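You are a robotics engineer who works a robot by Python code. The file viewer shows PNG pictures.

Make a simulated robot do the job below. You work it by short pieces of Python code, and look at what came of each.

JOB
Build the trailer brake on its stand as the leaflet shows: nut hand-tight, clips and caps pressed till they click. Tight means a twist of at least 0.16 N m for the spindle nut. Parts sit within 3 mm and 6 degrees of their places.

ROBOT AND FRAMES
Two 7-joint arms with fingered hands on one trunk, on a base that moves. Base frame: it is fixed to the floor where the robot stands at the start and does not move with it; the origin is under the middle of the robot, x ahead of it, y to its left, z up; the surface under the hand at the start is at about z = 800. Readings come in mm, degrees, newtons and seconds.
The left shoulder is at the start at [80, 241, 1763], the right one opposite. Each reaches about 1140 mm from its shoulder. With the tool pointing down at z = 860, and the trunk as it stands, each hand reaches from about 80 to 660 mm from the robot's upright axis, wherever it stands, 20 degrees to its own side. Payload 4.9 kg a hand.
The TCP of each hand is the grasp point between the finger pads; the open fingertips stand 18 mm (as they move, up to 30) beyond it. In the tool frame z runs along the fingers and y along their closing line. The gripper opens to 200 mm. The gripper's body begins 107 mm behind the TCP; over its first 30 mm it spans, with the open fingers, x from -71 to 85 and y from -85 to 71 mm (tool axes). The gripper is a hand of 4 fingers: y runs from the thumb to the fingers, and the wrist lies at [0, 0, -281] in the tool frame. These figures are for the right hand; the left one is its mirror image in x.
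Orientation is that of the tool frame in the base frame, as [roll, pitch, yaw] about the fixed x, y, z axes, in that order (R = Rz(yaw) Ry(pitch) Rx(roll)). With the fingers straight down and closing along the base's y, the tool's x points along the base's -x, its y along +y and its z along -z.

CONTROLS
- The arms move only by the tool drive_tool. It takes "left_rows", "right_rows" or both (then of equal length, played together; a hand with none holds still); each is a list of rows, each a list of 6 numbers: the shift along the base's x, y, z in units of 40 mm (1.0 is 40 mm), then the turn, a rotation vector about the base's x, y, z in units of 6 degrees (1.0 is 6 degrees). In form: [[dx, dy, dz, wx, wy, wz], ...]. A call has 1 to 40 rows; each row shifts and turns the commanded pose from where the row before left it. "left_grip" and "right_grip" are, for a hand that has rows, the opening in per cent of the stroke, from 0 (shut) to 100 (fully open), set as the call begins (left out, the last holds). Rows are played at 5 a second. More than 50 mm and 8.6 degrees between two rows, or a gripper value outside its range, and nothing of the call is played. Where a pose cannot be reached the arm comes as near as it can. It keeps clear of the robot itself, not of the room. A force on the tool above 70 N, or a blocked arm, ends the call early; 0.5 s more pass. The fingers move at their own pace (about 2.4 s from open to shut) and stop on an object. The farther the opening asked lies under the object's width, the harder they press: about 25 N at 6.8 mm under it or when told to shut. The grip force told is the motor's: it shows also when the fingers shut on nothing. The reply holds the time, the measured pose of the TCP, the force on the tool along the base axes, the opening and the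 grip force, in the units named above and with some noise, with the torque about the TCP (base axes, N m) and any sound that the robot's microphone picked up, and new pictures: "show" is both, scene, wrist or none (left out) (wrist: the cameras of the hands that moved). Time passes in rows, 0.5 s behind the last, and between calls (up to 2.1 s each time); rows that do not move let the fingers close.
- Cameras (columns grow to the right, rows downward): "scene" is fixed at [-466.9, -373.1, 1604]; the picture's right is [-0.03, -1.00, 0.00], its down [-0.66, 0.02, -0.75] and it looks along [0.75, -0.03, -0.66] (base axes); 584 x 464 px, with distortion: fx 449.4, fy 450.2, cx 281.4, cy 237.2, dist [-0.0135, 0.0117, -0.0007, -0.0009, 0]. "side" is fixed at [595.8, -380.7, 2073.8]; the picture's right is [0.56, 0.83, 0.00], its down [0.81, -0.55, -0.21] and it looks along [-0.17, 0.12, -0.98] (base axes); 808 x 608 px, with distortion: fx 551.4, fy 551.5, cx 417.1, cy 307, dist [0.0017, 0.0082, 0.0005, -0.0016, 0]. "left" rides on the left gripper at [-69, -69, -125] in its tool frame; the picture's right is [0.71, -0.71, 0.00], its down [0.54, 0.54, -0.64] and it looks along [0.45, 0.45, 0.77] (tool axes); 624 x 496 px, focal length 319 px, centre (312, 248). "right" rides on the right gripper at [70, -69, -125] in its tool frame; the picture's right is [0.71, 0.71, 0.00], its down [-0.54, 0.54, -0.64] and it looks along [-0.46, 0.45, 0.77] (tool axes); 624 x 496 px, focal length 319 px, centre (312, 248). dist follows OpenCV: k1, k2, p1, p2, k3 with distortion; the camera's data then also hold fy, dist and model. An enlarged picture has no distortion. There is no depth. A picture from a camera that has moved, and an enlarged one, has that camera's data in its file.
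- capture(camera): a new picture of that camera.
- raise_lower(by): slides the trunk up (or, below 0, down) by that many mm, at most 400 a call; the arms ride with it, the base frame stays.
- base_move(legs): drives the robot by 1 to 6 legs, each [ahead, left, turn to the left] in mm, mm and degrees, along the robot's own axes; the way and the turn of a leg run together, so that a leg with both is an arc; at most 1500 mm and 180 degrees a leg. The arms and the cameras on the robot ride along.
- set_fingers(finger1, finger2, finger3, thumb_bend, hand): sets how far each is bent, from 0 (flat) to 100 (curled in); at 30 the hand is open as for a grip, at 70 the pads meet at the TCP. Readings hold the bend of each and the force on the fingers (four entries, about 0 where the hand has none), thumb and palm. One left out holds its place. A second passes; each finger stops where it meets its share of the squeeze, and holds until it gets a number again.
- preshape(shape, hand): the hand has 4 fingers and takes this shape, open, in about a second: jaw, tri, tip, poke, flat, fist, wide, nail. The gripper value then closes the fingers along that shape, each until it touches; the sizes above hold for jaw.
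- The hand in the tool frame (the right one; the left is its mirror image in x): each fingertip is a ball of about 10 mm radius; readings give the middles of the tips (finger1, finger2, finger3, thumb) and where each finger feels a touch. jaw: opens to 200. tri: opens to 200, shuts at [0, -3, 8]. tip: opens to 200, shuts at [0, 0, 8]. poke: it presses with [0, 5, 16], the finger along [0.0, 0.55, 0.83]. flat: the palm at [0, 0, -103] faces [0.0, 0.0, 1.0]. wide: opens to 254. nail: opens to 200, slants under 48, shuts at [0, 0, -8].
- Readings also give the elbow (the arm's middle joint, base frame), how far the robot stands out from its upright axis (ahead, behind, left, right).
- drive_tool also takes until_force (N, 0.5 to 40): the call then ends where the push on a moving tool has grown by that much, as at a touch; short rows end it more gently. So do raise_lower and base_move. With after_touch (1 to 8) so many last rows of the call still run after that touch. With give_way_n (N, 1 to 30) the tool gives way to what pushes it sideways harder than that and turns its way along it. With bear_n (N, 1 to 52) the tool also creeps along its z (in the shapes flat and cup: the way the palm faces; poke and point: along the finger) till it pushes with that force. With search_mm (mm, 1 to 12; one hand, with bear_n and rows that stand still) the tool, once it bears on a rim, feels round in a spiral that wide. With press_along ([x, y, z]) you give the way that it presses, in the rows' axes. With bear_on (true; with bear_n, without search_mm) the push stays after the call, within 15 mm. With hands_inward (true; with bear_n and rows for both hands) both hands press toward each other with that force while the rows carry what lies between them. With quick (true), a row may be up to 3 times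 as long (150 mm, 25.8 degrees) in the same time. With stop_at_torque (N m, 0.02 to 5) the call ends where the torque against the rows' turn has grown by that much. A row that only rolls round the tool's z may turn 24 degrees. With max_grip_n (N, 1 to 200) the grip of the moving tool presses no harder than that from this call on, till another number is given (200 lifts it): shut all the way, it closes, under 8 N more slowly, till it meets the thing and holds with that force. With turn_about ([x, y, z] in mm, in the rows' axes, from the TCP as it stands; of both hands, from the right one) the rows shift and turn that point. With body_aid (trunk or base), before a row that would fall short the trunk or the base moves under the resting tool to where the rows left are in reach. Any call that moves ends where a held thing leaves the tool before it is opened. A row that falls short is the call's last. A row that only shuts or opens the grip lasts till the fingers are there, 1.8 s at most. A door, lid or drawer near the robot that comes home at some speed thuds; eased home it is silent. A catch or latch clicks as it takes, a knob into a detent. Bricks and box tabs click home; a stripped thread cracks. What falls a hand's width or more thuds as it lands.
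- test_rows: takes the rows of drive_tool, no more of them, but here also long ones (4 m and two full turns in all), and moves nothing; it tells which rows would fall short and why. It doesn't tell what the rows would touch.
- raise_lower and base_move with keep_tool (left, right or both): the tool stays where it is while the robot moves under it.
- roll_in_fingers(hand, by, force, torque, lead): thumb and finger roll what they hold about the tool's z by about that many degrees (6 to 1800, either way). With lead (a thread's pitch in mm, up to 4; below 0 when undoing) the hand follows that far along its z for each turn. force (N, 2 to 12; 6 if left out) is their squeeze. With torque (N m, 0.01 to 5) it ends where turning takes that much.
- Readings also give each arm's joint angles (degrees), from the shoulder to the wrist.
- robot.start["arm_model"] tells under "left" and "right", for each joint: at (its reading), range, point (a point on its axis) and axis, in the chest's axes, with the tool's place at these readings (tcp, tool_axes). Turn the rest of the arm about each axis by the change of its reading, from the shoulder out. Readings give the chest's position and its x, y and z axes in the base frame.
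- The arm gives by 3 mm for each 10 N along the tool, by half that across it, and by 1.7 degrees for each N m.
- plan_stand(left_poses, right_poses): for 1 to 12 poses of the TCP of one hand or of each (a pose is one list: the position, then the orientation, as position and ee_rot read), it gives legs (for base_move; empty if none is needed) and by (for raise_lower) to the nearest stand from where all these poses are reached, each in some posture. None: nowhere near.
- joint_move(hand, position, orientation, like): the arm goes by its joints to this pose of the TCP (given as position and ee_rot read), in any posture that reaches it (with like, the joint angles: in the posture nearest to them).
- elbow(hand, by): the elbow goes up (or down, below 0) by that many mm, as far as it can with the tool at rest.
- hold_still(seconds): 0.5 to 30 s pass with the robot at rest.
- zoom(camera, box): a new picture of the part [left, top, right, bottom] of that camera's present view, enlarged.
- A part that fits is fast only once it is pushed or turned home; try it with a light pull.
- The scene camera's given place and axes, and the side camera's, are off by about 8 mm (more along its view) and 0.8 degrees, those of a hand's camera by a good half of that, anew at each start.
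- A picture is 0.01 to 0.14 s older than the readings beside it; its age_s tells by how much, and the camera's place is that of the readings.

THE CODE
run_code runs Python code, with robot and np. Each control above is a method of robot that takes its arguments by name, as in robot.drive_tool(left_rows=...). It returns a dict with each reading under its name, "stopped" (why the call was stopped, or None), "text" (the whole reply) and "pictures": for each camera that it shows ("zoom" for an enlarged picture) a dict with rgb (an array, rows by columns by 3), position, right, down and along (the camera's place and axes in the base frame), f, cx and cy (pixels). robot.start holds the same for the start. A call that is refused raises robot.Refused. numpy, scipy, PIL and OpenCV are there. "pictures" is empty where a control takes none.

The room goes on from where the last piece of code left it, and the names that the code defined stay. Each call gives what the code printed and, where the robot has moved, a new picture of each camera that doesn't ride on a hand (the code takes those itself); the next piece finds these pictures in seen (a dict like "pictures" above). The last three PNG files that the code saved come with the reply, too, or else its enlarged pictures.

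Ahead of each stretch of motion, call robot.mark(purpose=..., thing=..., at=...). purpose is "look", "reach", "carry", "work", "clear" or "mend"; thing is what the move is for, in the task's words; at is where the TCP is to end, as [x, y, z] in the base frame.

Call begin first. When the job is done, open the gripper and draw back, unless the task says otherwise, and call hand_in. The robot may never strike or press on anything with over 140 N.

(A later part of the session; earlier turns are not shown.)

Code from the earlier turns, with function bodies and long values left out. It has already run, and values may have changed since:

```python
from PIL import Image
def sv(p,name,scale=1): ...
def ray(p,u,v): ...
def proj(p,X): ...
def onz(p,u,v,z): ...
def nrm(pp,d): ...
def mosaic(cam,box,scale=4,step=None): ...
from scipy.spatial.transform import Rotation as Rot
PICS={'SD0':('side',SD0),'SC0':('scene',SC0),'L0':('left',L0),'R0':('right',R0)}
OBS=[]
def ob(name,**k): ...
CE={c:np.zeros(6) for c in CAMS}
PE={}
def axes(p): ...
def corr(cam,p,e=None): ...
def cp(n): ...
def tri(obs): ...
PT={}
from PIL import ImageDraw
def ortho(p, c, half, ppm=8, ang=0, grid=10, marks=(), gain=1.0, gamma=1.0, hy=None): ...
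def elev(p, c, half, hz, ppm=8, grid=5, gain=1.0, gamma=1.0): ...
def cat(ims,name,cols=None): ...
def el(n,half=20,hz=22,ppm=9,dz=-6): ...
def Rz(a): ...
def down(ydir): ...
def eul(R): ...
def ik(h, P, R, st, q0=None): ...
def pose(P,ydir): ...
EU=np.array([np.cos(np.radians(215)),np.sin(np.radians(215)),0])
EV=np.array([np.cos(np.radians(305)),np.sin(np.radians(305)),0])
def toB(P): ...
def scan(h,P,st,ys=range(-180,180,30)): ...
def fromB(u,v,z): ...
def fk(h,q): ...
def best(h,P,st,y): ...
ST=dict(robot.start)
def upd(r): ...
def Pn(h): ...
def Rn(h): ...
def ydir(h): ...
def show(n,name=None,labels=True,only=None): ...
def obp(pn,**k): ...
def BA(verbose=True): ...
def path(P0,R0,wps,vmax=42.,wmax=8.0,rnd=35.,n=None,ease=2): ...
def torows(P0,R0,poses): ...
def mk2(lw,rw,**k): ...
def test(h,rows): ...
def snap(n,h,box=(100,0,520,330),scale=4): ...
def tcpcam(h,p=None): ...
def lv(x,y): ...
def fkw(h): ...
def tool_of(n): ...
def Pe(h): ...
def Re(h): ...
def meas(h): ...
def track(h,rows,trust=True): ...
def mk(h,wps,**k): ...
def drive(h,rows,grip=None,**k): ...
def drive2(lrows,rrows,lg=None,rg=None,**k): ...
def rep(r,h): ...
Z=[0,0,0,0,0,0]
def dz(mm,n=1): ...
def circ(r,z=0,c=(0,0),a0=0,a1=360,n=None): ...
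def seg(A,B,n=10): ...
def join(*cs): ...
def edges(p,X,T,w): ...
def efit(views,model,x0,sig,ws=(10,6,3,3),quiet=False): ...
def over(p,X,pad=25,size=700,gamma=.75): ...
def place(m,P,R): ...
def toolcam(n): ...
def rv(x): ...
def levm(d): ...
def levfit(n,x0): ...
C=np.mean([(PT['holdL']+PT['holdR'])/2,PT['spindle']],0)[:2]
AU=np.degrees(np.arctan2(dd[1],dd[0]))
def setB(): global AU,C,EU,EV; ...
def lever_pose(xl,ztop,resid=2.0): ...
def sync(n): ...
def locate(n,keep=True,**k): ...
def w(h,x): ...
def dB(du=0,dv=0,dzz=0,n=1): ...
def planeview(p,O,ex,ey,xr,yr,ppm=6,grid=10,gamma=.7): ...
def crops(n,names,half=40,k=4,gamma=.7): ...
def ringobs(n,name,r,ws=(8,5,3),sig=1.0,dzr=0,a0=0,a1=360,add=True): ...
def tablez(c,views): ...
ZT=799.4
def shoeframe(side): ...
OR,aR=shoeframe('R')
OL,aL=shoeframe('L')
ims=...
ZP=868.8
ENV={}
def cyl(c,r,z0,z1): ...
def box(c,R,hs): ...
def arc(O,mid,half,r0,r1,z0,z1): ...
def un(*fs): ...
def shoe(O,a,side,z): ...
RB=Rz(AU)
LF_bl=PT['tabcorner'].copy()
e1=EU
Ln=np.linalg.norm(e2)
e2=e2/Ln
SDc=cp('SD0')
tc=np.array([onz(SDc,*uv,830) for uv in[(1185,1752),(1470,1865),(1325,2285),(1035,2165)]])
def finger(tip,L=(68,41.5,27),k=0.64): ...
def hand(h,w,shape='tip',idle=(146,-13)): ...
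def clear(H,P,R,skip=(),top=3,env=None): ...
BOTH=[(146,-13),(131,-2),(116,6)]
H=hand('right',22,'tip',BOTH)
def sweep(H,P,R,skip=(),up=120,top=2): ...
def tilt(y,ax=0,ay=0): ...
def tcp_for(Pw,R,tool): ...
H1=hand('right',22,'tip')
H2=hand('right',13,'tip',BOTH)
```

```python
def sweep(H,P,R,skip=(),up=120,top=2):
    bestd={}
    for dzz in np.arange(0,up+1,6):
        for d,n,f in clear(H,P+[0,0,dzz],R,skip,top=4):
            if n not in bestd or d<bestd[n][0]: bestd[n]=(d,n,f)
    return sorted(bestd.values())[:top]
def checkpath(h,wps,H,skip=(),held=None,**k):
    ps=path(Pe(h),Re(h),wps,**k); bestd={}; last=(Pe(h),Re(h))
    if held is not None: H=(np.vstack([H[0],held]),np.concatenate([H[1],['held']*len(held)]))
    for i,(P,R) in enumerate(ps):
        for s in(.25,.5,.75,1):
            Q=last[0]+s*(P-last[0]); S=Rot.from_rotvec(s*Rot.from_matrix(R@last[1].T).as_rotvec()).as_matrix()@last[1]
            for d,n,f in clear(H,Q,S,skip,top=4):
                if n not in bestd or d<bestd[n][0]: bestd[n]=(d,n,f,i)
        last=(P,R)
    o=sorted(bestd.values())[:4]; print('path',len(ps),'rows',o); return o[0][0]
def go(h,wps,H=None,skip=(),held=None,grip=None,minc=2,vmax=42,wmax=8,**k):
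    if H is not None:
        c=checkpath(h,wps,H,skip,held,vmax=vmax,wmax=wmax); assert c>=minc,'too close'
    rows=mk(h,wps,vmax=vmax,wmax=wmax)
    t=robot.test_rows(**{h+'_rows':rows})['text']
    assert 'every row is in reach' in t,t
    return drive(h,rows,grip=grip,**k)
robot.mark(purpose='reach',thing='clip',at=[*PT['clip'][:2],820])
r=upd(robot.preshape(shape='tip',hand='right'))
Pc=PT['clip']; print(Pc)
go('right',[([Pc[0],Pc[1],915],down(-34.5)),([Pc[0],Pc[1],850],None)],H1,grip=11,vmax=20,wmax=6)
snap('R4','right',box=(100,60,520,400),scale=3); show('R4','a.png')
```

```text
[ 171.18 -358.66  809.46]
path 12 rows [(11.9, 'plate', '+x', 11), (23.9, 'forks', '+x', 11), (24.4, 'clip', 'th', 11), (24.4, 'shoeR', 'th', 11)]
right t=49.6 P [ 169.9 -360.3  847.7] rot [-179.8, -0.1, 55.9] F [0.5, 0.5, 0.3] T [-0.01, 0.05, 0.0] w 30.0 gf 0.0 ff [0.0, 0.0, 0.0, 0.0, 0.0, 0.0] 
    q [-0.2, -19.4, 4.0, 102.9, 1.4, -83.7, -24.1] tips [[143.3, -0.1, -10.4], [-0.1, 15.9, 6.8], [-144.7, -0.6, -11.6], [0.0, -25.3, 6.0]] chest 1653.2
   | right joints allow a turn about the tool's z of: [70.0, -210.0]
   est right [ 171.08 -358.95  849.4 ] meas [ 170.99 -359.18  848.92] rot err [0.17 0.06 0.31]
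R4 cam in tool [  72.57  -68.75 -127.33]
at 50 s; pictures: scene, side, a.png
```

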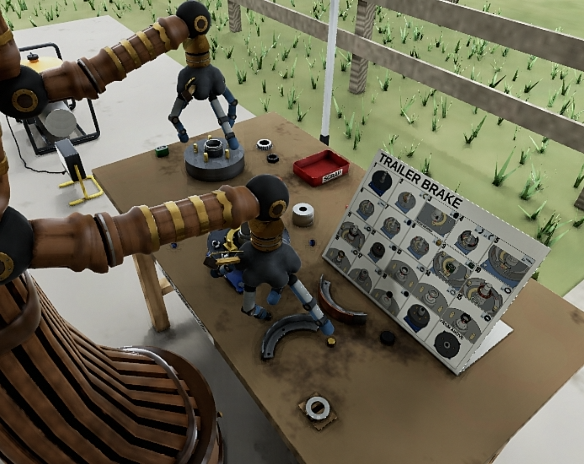

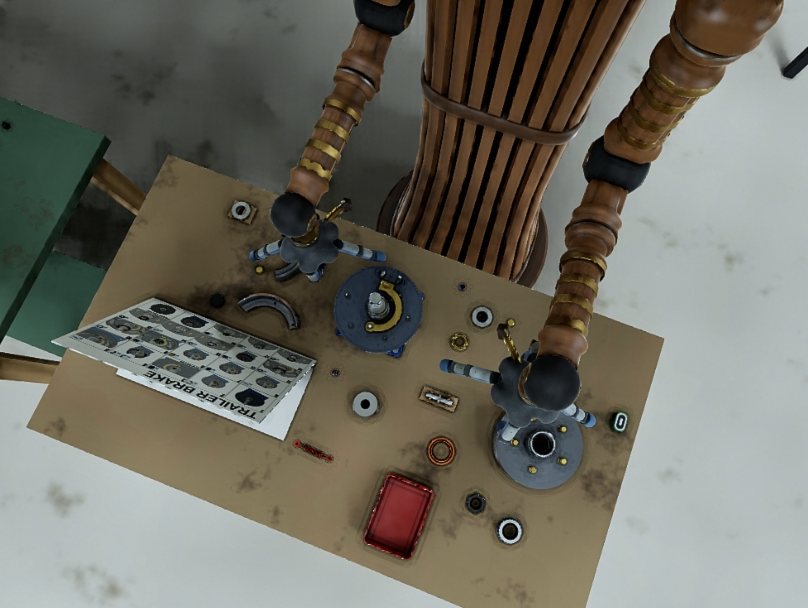

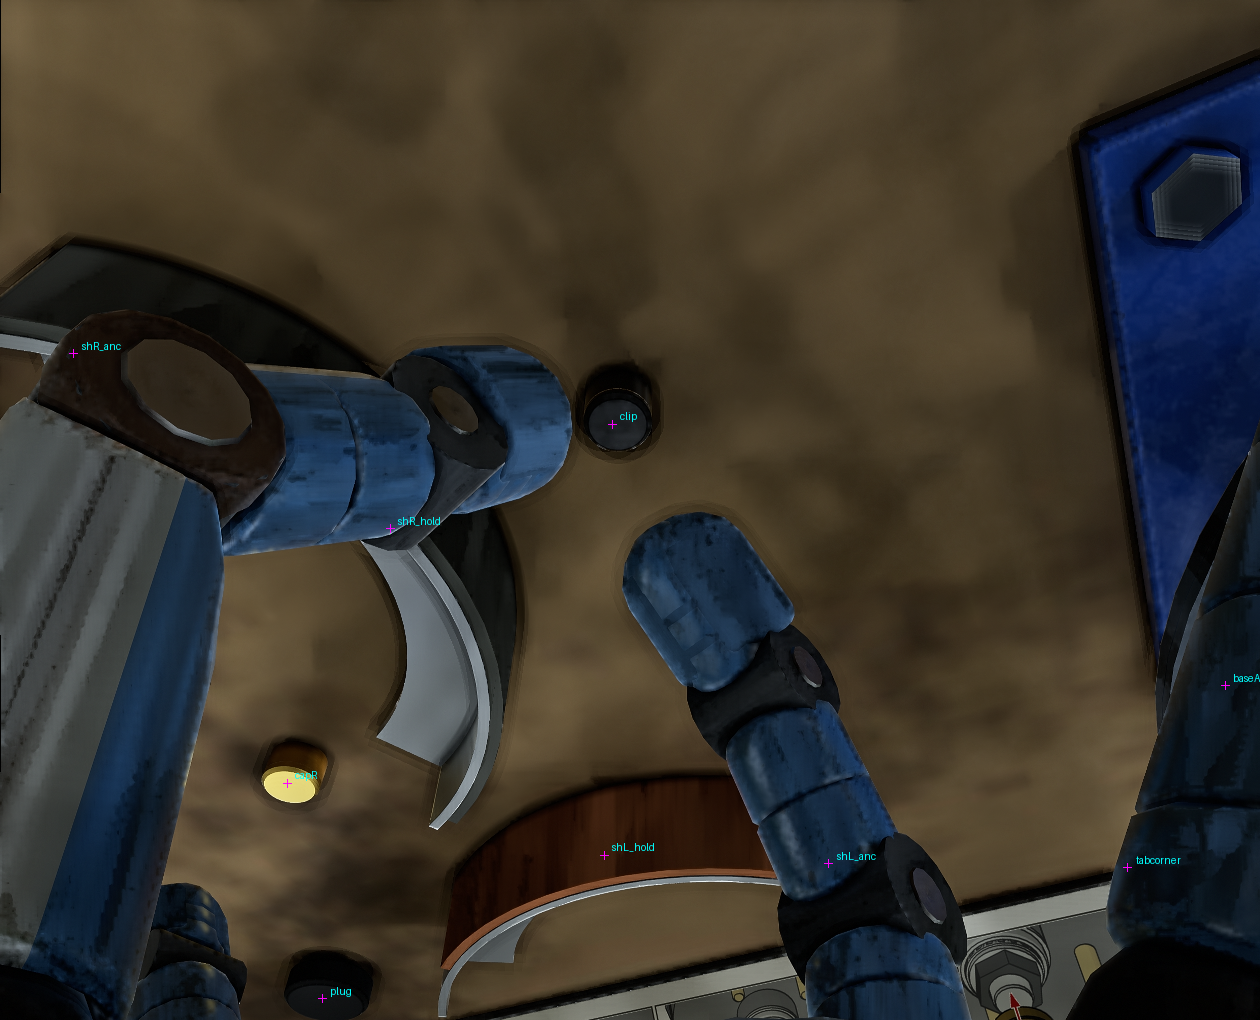

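```python
I=ringobs('R4','clip',6.0,add=False)
uvc=proj(cp('R4'),PT['clip'])
obp('R3',boltF=(1293,772)); OBS.pop()
ob('boltF',SC0=(787,956),R1=(1451,792),R4=(1197,197,1.5))
obp('R4',clip=(617,425),capR=(289,786,1.5),plug=(327,999,3))
s=BA(False); print(CE['right'],PE['R4'],PT['clip'],PT['boltF']); sync('R4'); print('clip in tool',Re('right').T@(PT['clip']-Pe('right')))
cat([I,planeview(toolcam('R4'),[11,0,0],[0,1,0],[0,0,1],(-90,90),(-80,30),5)],'a.png')
```

```text
R4 clip d [0.96 0.15] r 5.85 [617.07 424.55]
[ 4.   -0.29 -3.86  0.62 -0.13  0.1 ] [-0.32 -0.25  0.4   0.01 -0.02 -0.01] [ 171.61 -358.8   809.59] [ 260.54 -295.04  812.04]
sync right by [0.65 0.76 0.26] [0.15 0.04 0.21]
clip in tool [-0.64  0.33 40.07]
at 50 s; pictures: a.png
```

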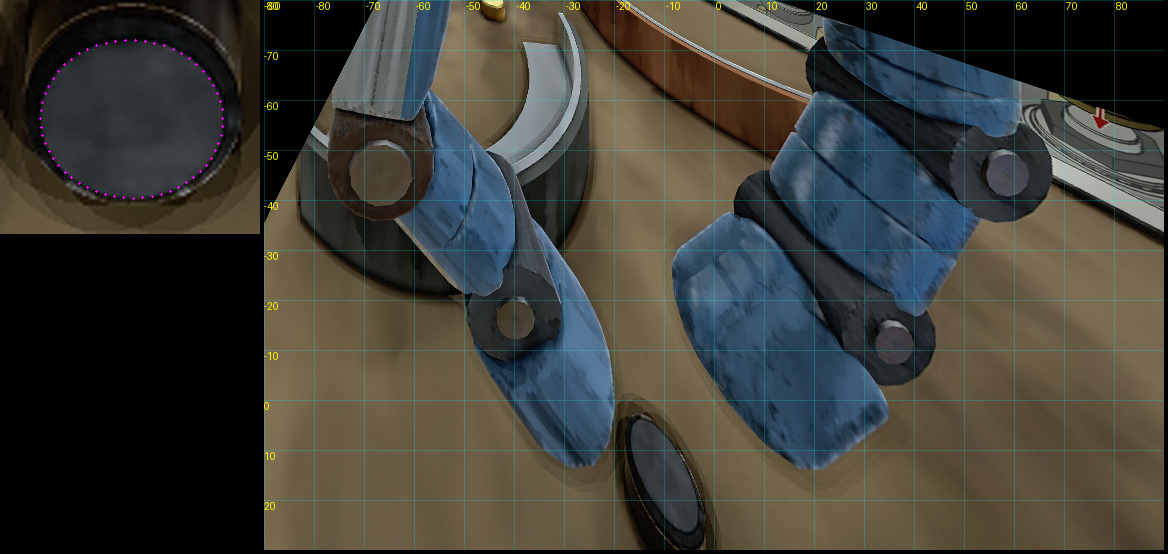

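```python
snap('R4b','right',box=(150,120,480,380),scale=3)
planeview(toolcam('R4b'),[11,0,0],[0,1,0],[0,0,1],(-90,90),(-70,30),5).save('a.png')
```

```text
R4b cam in tool [  72.57  -68.75 -127.33]
at 50 s; pictures: a.png
```

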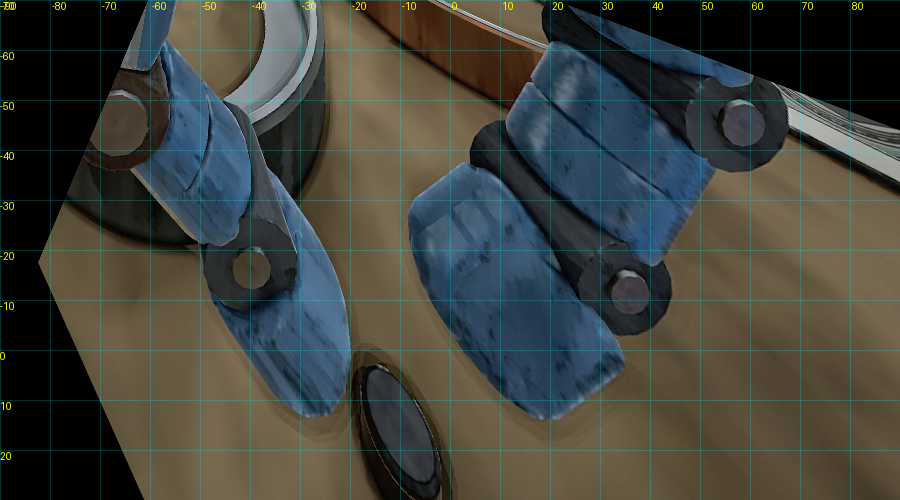

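```python
def tips(h): return np.array(ST[h+'_fingertips'])
def mid(h): t=tips(h); return (t[1]+t[3])/2
R=Re('right'); tgt=PT['clip']+R@[0,4.7,0]
robot.mark(purpose='reach',thing='clip',at=[tgt[0],tgt[1],820])
drive('right',mk('right',[([tgt[0],tgt[1],832],None)],vmax=12)); print(mid('right'))
```

```text
right t=50.9 P [ 174.5 -362.2  830.6] rot [-179.8, -0.1, 55.9] F [-0.9, -0.6, -0.2] T [0.0, -0.01, 0.0] w 21.3 gf 0.1 ff [0.0, 0.0, 0.0, 0.0, 0.1, 0.0] 
    q [-0.3, -18.2, 3.9, 99.5, 1.2, -81.5, -23.9] tips [[144.0, -1.0, -11.1], [-0.3, 20.9, 7.3], [-143.5, 0.4, -11.6], [0.6, -20.5, 7.7]] chest 1653.2
   | right joints allow a turn about the tool's z of: [80.0, -210.0]
   est right [ 175.48 -361.54  831.93] meas [ 175.38 -362.33  831.33] rot err [0.03 0.08 0.16]
[0.15 0.2  7.5 ]
at 51 s; pictures: scene, side
```

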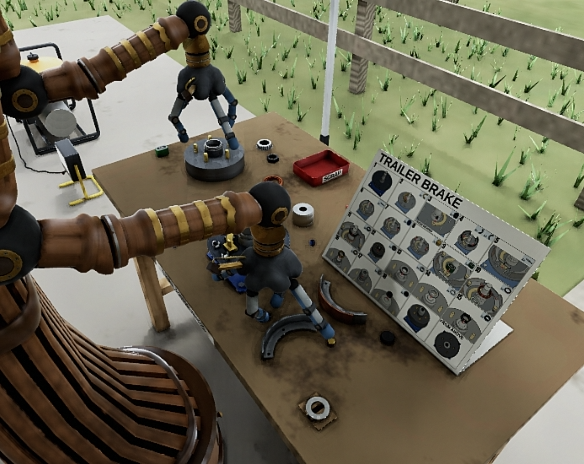

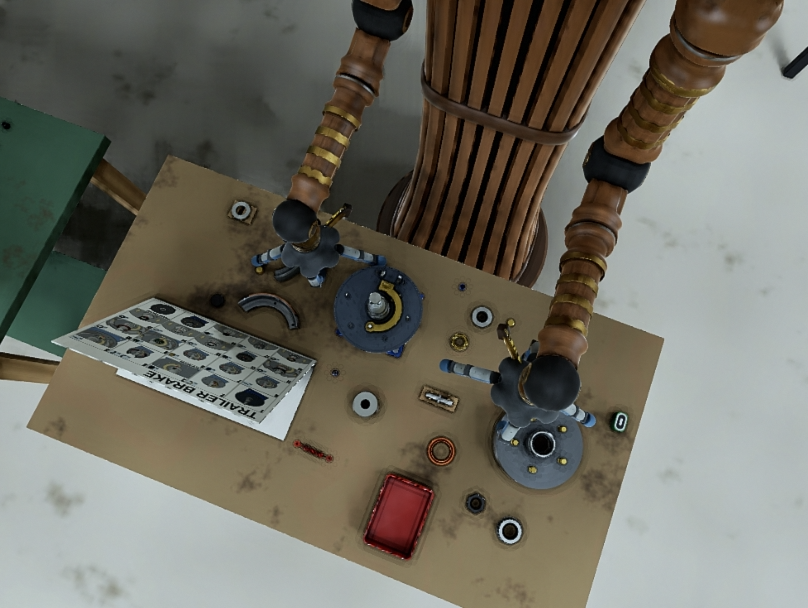

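```python
def to(h,P,n=1): 
    d=(np.array(P,float)-Pe(h))/40/n; return [[*d.tolist(),0,0,0] for _ in range(n)]
tgt=PT['clip']
rows=to('right',[tgt[0],tgt[1],829.5],1)+dz(-6,2)+dz(-7,5)
drive('right',rows,until_force=2.5)
snap('R5','right',box=(240,180,390,300),scale=5)
drive('right',[Z]*4,grip=0,max_grip_n=7,bear_n=3)
snap('R6','right',box=(240,180,390,300),scale=5)
cat([PICS['R5'][1]['rgb'],PICS['R6'][1]['rgb']],'a.png')
```

```text
right t=52.9 P [ 171.  -361.2  819.3] rot [-179.8, -0.1, 55.9] F [0.0, 0.3, 1.0] T [-0.01, 0.0, -0.01] w 21.2 gf 0.1 ff [0.0, 0.6, 0.0, 0.0, 0.4, 0.0] 
    q [-0.3, -18.4, 4.1, 97.9, 1.3, -79.7, -24.2] tips [[144.0, -1.0, -11.1], [-0.3, 20.9, 7.3], [-143.5, 0.4, -11.6], [0.6, -20.5, 7.7]] chest 1653.2
STOPPED stopped in row 7 (right hand): the force on the tool changed by as much as was asked; the commanded pose now lies on the row's line, as far along as the tool got
   | right_touch: [-, [-1.1, 19.1, 19.8], -, [-0.8, -23.0, 20.2]] | right joints allow a turn about the tool's z of: [80.0, -210.0] | stopped in row 7 (right hand): the force on the tool changed by as much as was asked; the commanded pose now lies on the row's line, as far along as the tool got
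   est right [ 170.96 -361.15  819.96] meas [ 170.96 -361.15  819.96] rot err [-0.04  0.07  0.14]
R5 cam in tool [  69.76  -69.5  -126.04]
right t=54.8 P [ 170.8 -361.2  818.8] rot [-179.9, -0.1, 55.5] F [-0.5, 0.4, 3.6] T [0.04, 0.02, -0.02] w 10.0 gf 7.1 ff [0.1, 6.4, 0.0, 0.0, 7.9, 0.0] 
    q [-0.2, -18.3, 4.1, 97.8, 1.3, -79.6, -23.9] tips [[125.7, 0.2, 2.6], [0.0, 14.2, 7.8], [-125.6, -0.1, 2.5], [-0.3, -14.3, 8.3]] chest 1653.2
   | left_mean force: [0.25, -0.11, 0.14] | right_mean force: [-0.07, 0.36, 2.12] | right_touch: [-, [-0.5, 6.1, 9.9], -, [-0.3, -7.4, 9.0]] | right joints allow a turn about the tool's z of: [80.0, -210.0]
   est right [ 171.58 -360.32  818.71] meas [ 171.58 -360.32  818.71] rot err [-0.    0.   -0.26]
R6 cam in tool [  71.76  -68.8  -124.86]
at 55 s; pictures: scene, side, a.png
```

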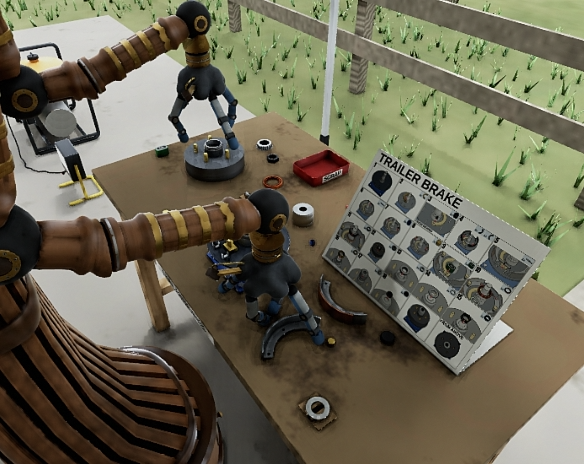

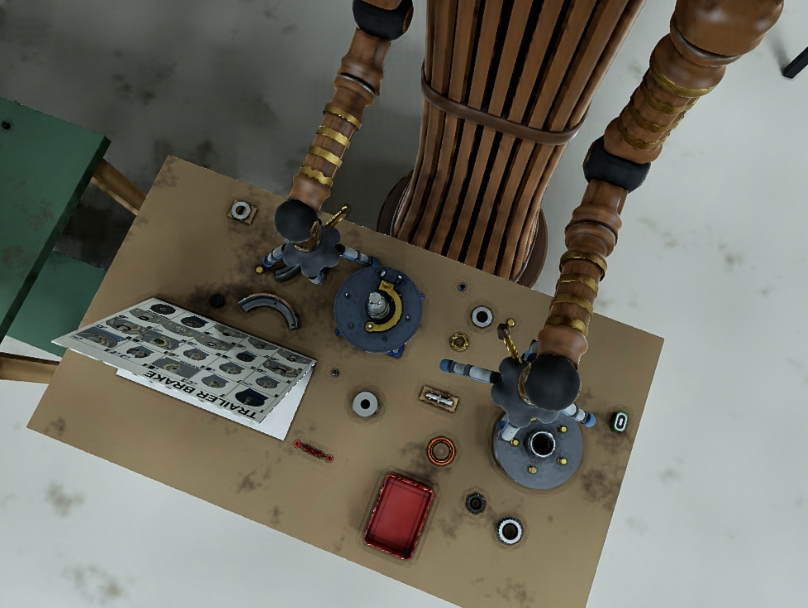

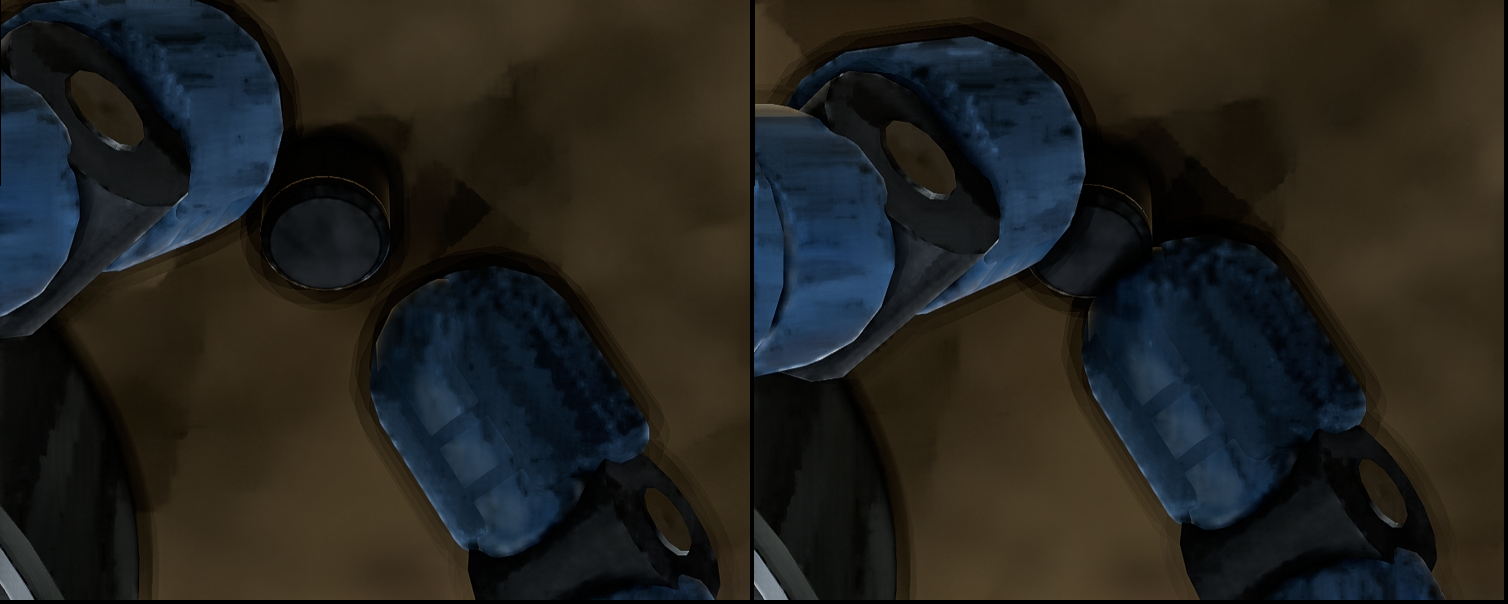

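```python
robot.mark(purpose='carry',thing='clip',at=[171.6,-360,900])
drive('right',dz(4,1)+dz(8,1)+dz(16,1)+dz(52,2))
snap('R7','right',box=(240,180,390,300),scale=5)
cat([PICS['R6'][1]['rgb'],PICS['R7'][1]['rgb']],'a.png')
```

```text
right t=56.0 P [ 170.7 -360.9  834.9] rot [-179.9, -0.1, 55.5] F [0.6, -0.1, 0.1] T [-0.02, 0.04, 0.01] w 0.1 gf 4.2 ff [0.0, 0.0, 0.0, 0.0, 0.0, 0.0] 
    q [-0.2, -19.0, 4.1, 100.6, 1.4, -81.8, -23.9] tips [[142.2, 0.0, -9.9], [-0.4, 8.4, 8.1], [-144.2, -0.2, -13.5], [-0.8, -9.0, 8.6]] chest 1652.5
STOPPED stopped in row 4 (right hand): the held thing left the tool; the commanded pose is now the measured one
   | right joints allow a turn about the tool's z of: [80.0, -210.0] | stopped in row 4 (right hand): the held thing left the tool; the commanded pose is now the measured one
   est right [ 170.62 -361.27  835.14] meas [ 170.62 -361.27  835.14] rot err [-0.05 -0.01 -0.22]
R7 cam in tool [  68.78  -69.06 -125.36]
at 56 s; pictures: scene, side, a.png
```

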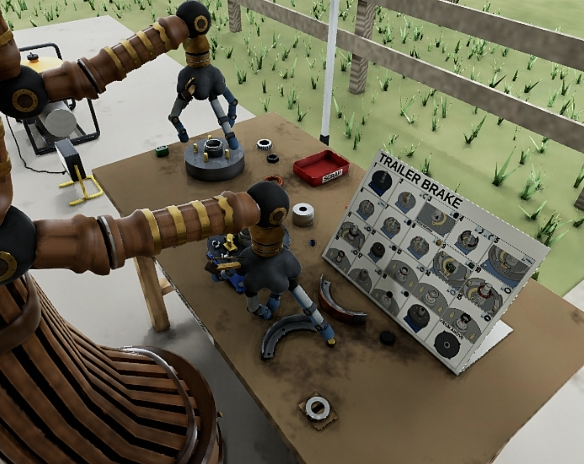

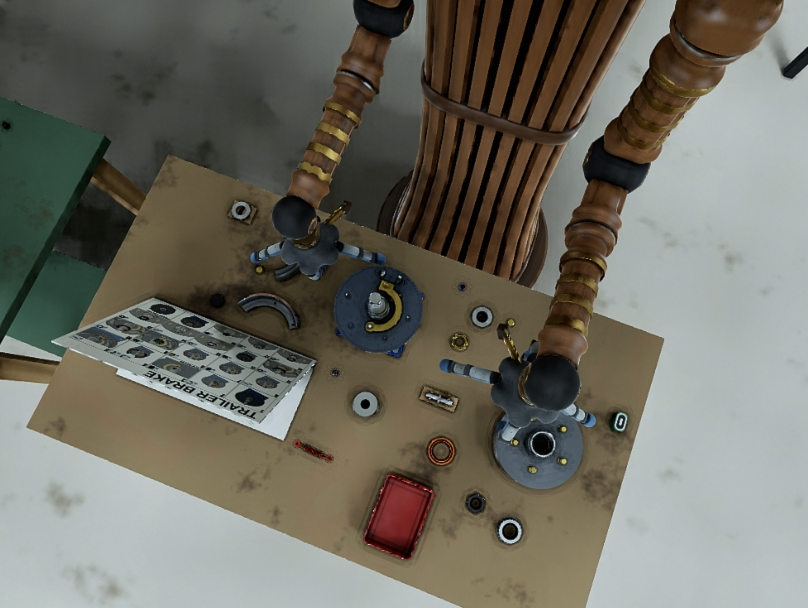

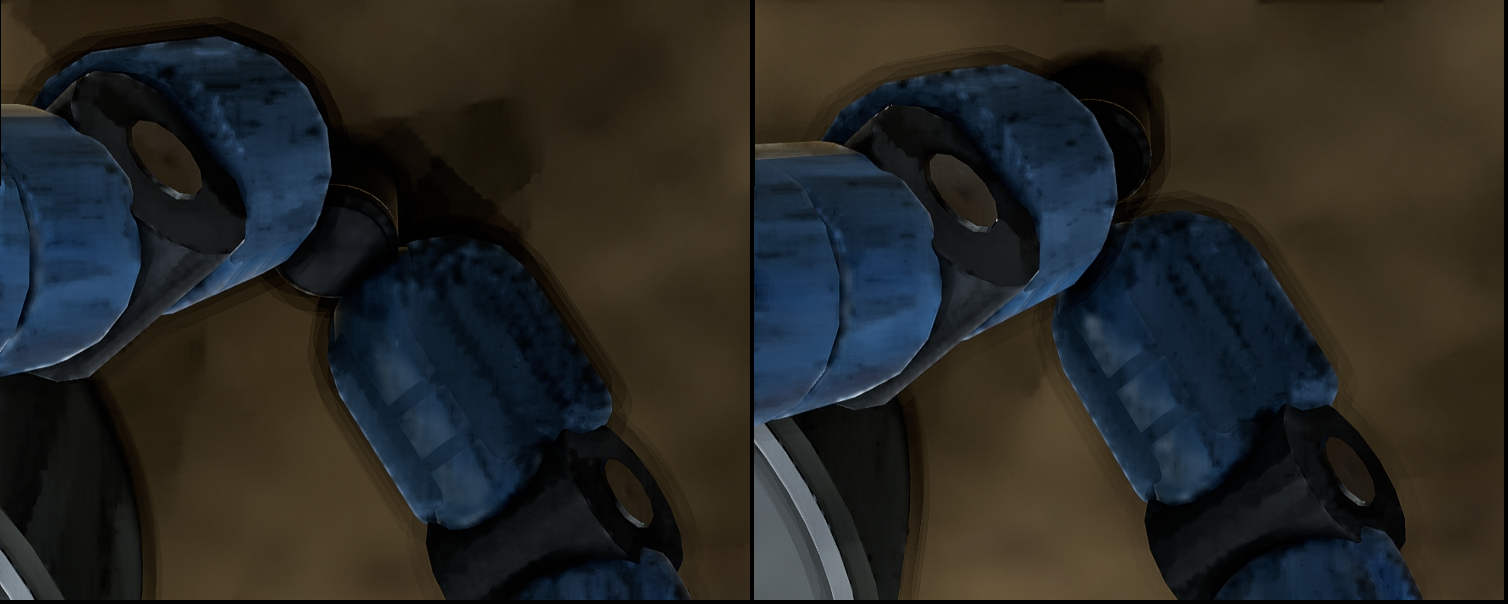

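```python
for wd in (20,60,100,150,200): print(wd,clear(hand('right',wd,'tip'),Pe('right'),Re('right'),top=2))
Hn=hand('right',23,'nail'); Hn2=hand('right',13,'nail',[(146,-13),(131,-8)])
for y in (-44,-41,-38,-35,-32,-29):
    R=down(y); P=np.array([*PT['clip'][:2],ZT+3]); print(y,sweep(Hn,P,R,('clip','table'),top=3),'|',sweep(Hn2,P,R,('clip','table')))
for y,ay in ((35,0),(35,-5),(35,-10),(0,0),(70,0)):
  for zb in (883,877):
    R=tilt(y,0,ay); P=np.array([*PT['pivot'][:2],zb+3]); print(y,ay,zb,clear(Hn2,P,R,('pivot','lever'),top=4))
```

```text
20 [(10.6, 'plate', '+x'), (11.9, 'clip', 'th')]
60 [(10.6, 'plate', '+x'), (15.5, 'table', 'f2')]
100 [(10.6, 'plate', '+x'), (15.4, 'table', 'f2')]
150 [(10.6, 'plate', '+x'), (16.1, 'table', 'f2')]
200 [(10.6, 'plate', '+x'), (17.5, 'table', 'f2')]
-44 [(-11.6, 'plate', '+x'), (0.6, 'forks', '+x'), (3.7, 'base', '+x')] | [(-11.6, 'plate', '+x'), (-0.5, 'base', '+x')]
-41 [(-4.9, 'plate', '+x'), (7.3, 'forks', '+x'), (10.7, 'base', '+x')] | [(-4.9, 'plate', '+x'), (6.1, 'base', '+x')]
-38 [(2.4, 'plate', '+x'), (8.8, 'capR', '-x'), (14.6, 'forks', '+x')] | [(2.4, 'plate', '+x'), (8.8, 'capR', '-x')]
-35 [(2.1, 'capR', '-x'), (9.4, 'plate', '+x'), (20.3, 'shoeR', 'th')] | [(2.1, 'capR', '-x'), (9.4, 'plate', '+x')]
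-32 [(-2.7, 'capR', '-x'), (16.5, 'plate', '+x'), (17.8, 'shoeR', 'th')] | [(-2.7, 'capR', '-x'), (13.8, 'shoeR', '-x')]
-29 [(-3.1, 'capR', '-x'), (15.1, 'shoeR', 'th'), (23.4, 'plate', '+x')] | [(-3.1, 'capR', '-x'), (10.3, 'shoeR', '-x')]
35 0 883 [(1.6, 'spindle', '+x'), (2.2, 'ancR', 'th'), (2.7, 'ancL', 'f2'), (9.0, 'forks', '+x')]
35 0 877 [(-3.7, 'spindle', '+x'), (0.1, 'ancR', 'th'), (0.5, 'ancL', 'f2'), (6.9, 'forks', '+x')]
35 -5 883 [(2.7, 'spindle', '+x'), (3.3, 'ancR', 'th'), (3.8, 'ancL', 'f2'), (3.8, 'plate', '+x')]
35 -5 877 [(-2.2, 'plate', '+x'), (-1.9, 'spindle', 'palm'), (1.4, 'ancR', 'th'), (1.8, 'ancL', 'f2')]
35 -10 883 [(-8.3, 'plate', '+x'), (-0.7, 'spindle', 'palm'), (4.4, 'ancR', 'th'), (4.8, 'ancL', 'f2')]
35 -10 877 [(-10.4, 'plate', '+x'), (-6.7, 'spindle', 'palm'), (2.6, 'ancR', 'th'), (3.0, 'ancL', 'f2')]
0 0 883 [(1.3, 'ancL', 'f2'), (4.8, 'spindle', 'th'), (12.3, 'plate', '+x'), (17.8, 'holdR', 'th')]
0 0 877 [(-1.2, 'ancL', 'f2'), (2.0, 'spindle', 'palm'), (6.3, 'plate', '+x'), (13.9, 'holdR', 'th')]
70 0 883 [(1.4, 'ancR', 'th'), (4.7, 'spindle', 'f2'), (12.3, 'plate', '+x'), (17.4, 'holdL', 'f2')]
70 0 877 [(-0.9, 'ancR', 'th'), (2.0, 'spindle', 'palm'), (6.3, 'plate', '+x'), (13.4, 'holdL', 'f2')]
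at 56 s; pictures: none, as the robot has not moved
```

```python
robot.mark(purpose='mend',thing='clip',at=[*PT['clip'][:2],803])
r=upd(robot.preshape(shape='nail',hand='right'))
drive('right',mk('right',[([PT['clip'][0],PT['clip'][1]-1,824],down(-36.5))],n=13),grip=11.5,max_grip_n=200)
snap('R8','right',box=(100,60,520,400),scale=3); show('R8','a.png')
```

```text
right t=60.3 P [ 170.1 -359.2  822.3] rot [179.9, 0.3, 53.5] F [0.1, 0.3, -0.1] T [0.02, 0.04, -0.02] w 26.4 gf 1.9 ff [0.1, 0.0, 0.0, 0.0, 0.0, 0.0] 
    q [0.1, -18.8, 3.5, 98.8, 0.9, -79.9, -21.6] tips [[145.5, 0.3, -13.4], [-0.3, 21.0, -7.9], [-146.5, -0.2, -13.0], [0.3, -24.7, -7.9]] chest 1652.5
   | right joints allow a turn about the tool's z of: [70.0, -210.0]
   est right [ 171.37 -359.21  823.78] meas [ 171.05 -358.42  823.49] rot err [-0.22  0.15 -0.04]
R8 cam in tool [  71.62  -68.19 -127.7 ]
at 60 s; pictures: scene, side, a.png
```

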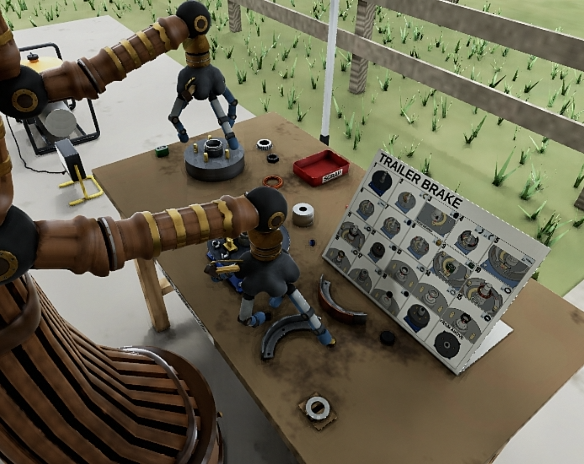

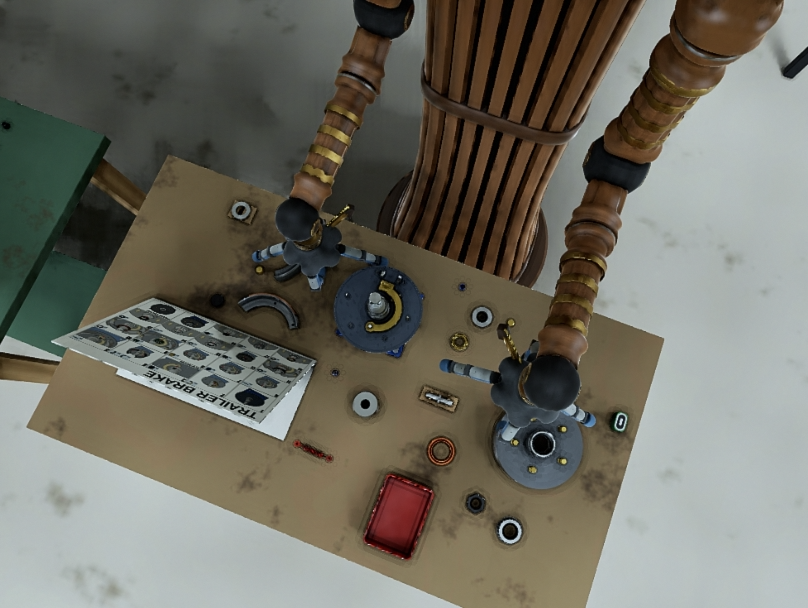

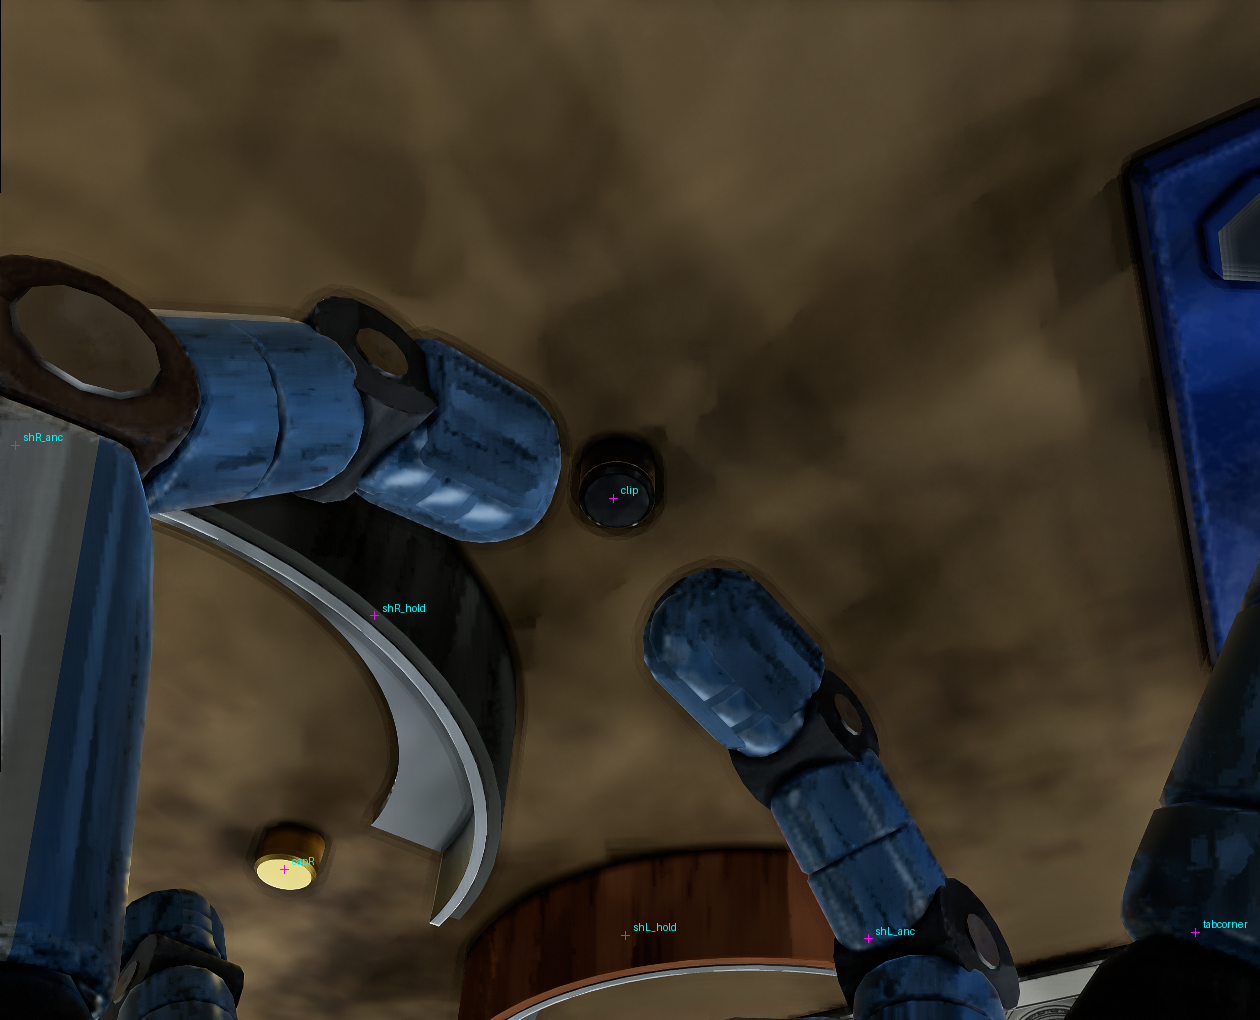

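```python
def intool(n,r,g,zs=0.3,a0=0,a1=360,ws=(12,8,5,3),rs=0.15):
    q=toolcam(n); m=lambda x,i: circ(x[3],x[2],x[:2],a0,a1)
    x=efit([q],m,[*g,r],[5,5,zs*.2,rs*.2],ws=ws); return x[:3],over(q,m(x,0)[0],pad=25,size=400)
x,I=intool('R8',5.85,[0,0,Pe('right')[2]-809.5]); tgt=w('right',x); print(tgt)
robot.mark(purpose='mend',thing='clip',at=[tgt[0],tgt[1],803])
rows=to('right',[tgt[0],tgt[1],815],2)+dz(-8,2)+dz(-8,6)
drive('right',rows,until_force=2.5)
snap('R9','right',box=(240,190,390,310),scale=4)
drive('right',[Z]*4,grip=0,max_grip_n=6,bear_n=3)
snap('R10','right',box=(240,190,390,310),scale=4)
cat([I,PICS['R9'][1]['rgb'],PICS['R10'][1]['rgb']],'a.png')
```

```text
fit [-0.71  0.73 14.28  5.84] med res 0.24
[ 171.53 -360.22  809.5 ]
right t=62.9 P [ 171.9 -361.1  800.7] rot [179.9, 0.3, 53.5] F [-0.5, 0.1, 3.0] T [-0.02, 0.03, 0.01] w 22.8 gf 0.1 ff [0.0, 1.0, 0.0, 0.0, 1.4, 0.0] 
    q [0.0, -17.8, 3.5, 94.9, 0.8, -77.0, -21.5] tips [[145.5, 0.3, -13.4], [-0.3, 21.0, -7.9], [-146.5, -0.2, -13.0], [-0.3, -20.6, -7.8]] chest 1652.5
STOPPED stopped in row 10 (right hand): the force on the tool changed by as much as was asked; the commanded pose now lies on the row's line, as far along as the tool got
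   | right_touch: [-, [0.6, 21.3, 2.3], -, [-0.2, -20.6, 1.7]] | right joints allow a turn about the tool's z of: [80.0, -210.0] | stopped in row 10 (right hand): the force on the tool changed by as much as was asked; the commanded pose now lies on the row's line, as far along as the tool got
   est right [ 172.54 -360.11  801.28] meas [ 172.54 -360.11  801.28] rot err [-0.3   0.16 -0.07]
R9 cam in tool [  71.97  -69.07 -126.2 ]
right t=64.7 P [ 172.1 -360.6  804.2] rot [180.0, 0.1, 53.6] F [-0.4, 0.9, 6.8] T [0.05, -0.07, -0.01] w 11.2 gf 6.2 ff [4.2, 4.9, 3.5, 0.1, 4.8, 0.0] 
    q [0.1, -17.9, 3.6, 95.2, 1.0, -77.3, -21.7] tips [[135.9, -0.5, -4.8], [-0.2, 15.0, -9.3], [-134.8, 0.2, -3.6], [0.1, -14.6, -8.8]] chest 1654.4
   | left_mean force: [0.02, 0.13, -0.01] | right_mean force: [0.03, 0.12, 4.36] | right_touch: [[136.2, 0.5, 3.4], [-0.4, 6.6, -8.6], [-134.4, -0.5, 4.0], [0.3, -6.1, -9.1]] | right joints allow a turn about the tool's z of: [80.0, -210.0]
   est right [ 173.27 -360.36  804.  ] meas [ 173.27 -360.36  804.  ] rot err [-0.13  0.03  0.01]
R10 cam in tool [  71.38  -67.7  -124.42]
at 65 s; pictures: scene, side, a.png
```

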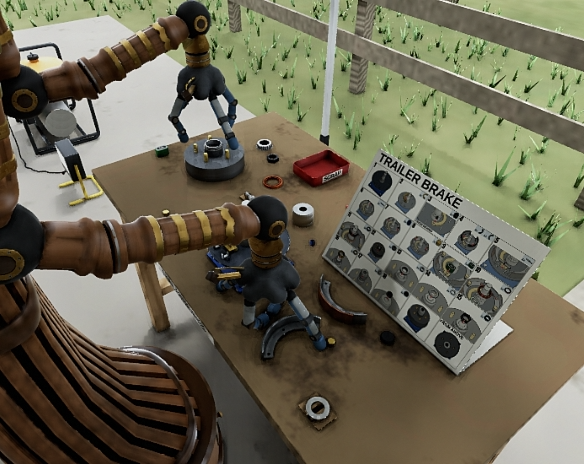

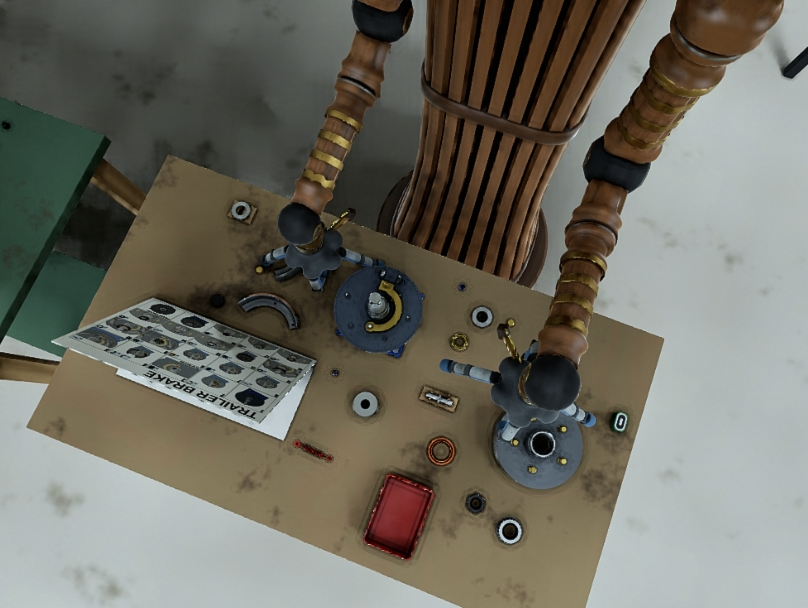

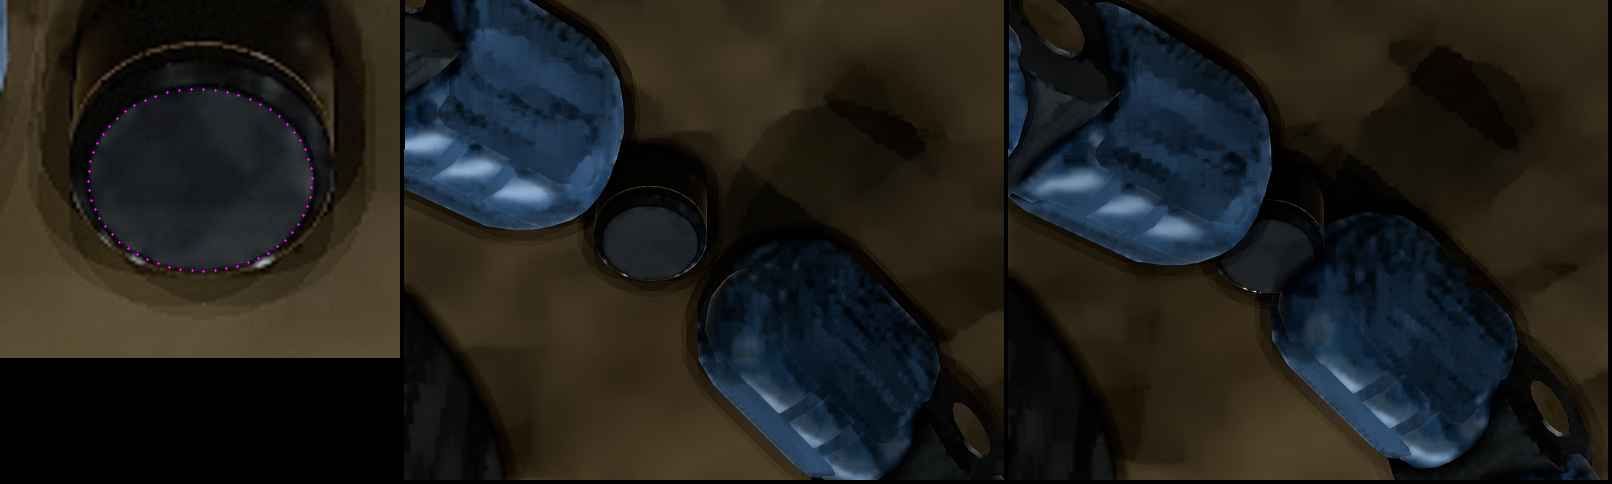

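```python
robot.mark(purpose='carry',thing='clip',at=[172.5,-360,905])
drive('right',dz(16,2)+dz(16,1)+dz(70,3))
snap('R11','right',box=(240,190,390,310),scale=6)
q=toolcam('R11')
I=Image.fromarray((255*(q['rgb']/255)**.55).astype(np.uint8)); d=ImageDraw.Draw(I)
for z,r in((-10,5.85),(-8,6.7),(0,6.7)):
    for u,v in proj(q,circ(r,z)[0]): d.point((u,v),fill=(255,0,255))
I.save('a.png')
```

```text
right t=66.4 P [ 171.8 -360.5  903.2] rot [180.0, 0.4, 53.4] F [-0.3, 0.6, 0.4] T [0.01, 0.0, -0.02] w 10.4 gf 6.3 ff [0.0, 5.2, 0.0, 0.0, 5.3, 0.0] 
    q [0.0, -20.5, 3.7, 111.1, 1.0, -90.5, -21.4] tips [[117.5, -0.4, 4.7], [-0.3, 15.0, -7.8], [-116.1, 0.6, 6.0], [-0.4, -14.2, -8.1]] chest 1654.3
   | right_touch: [-, [0.6, 7.1, -8.2], -, [0.7, -7.3, -7.5]] | right joints allow a turn about the tool's z of: [70.0, -220.0]
   est right [ 172.47 -359.61  903.06] meas [ 172.47 -359.61  903.06] rot err [-0.27  0.21 -0.13]
R11 cam in tool [  71.32  -69.18 -124.9 ]
at 66 s; pictures: scene, side, a.png
```

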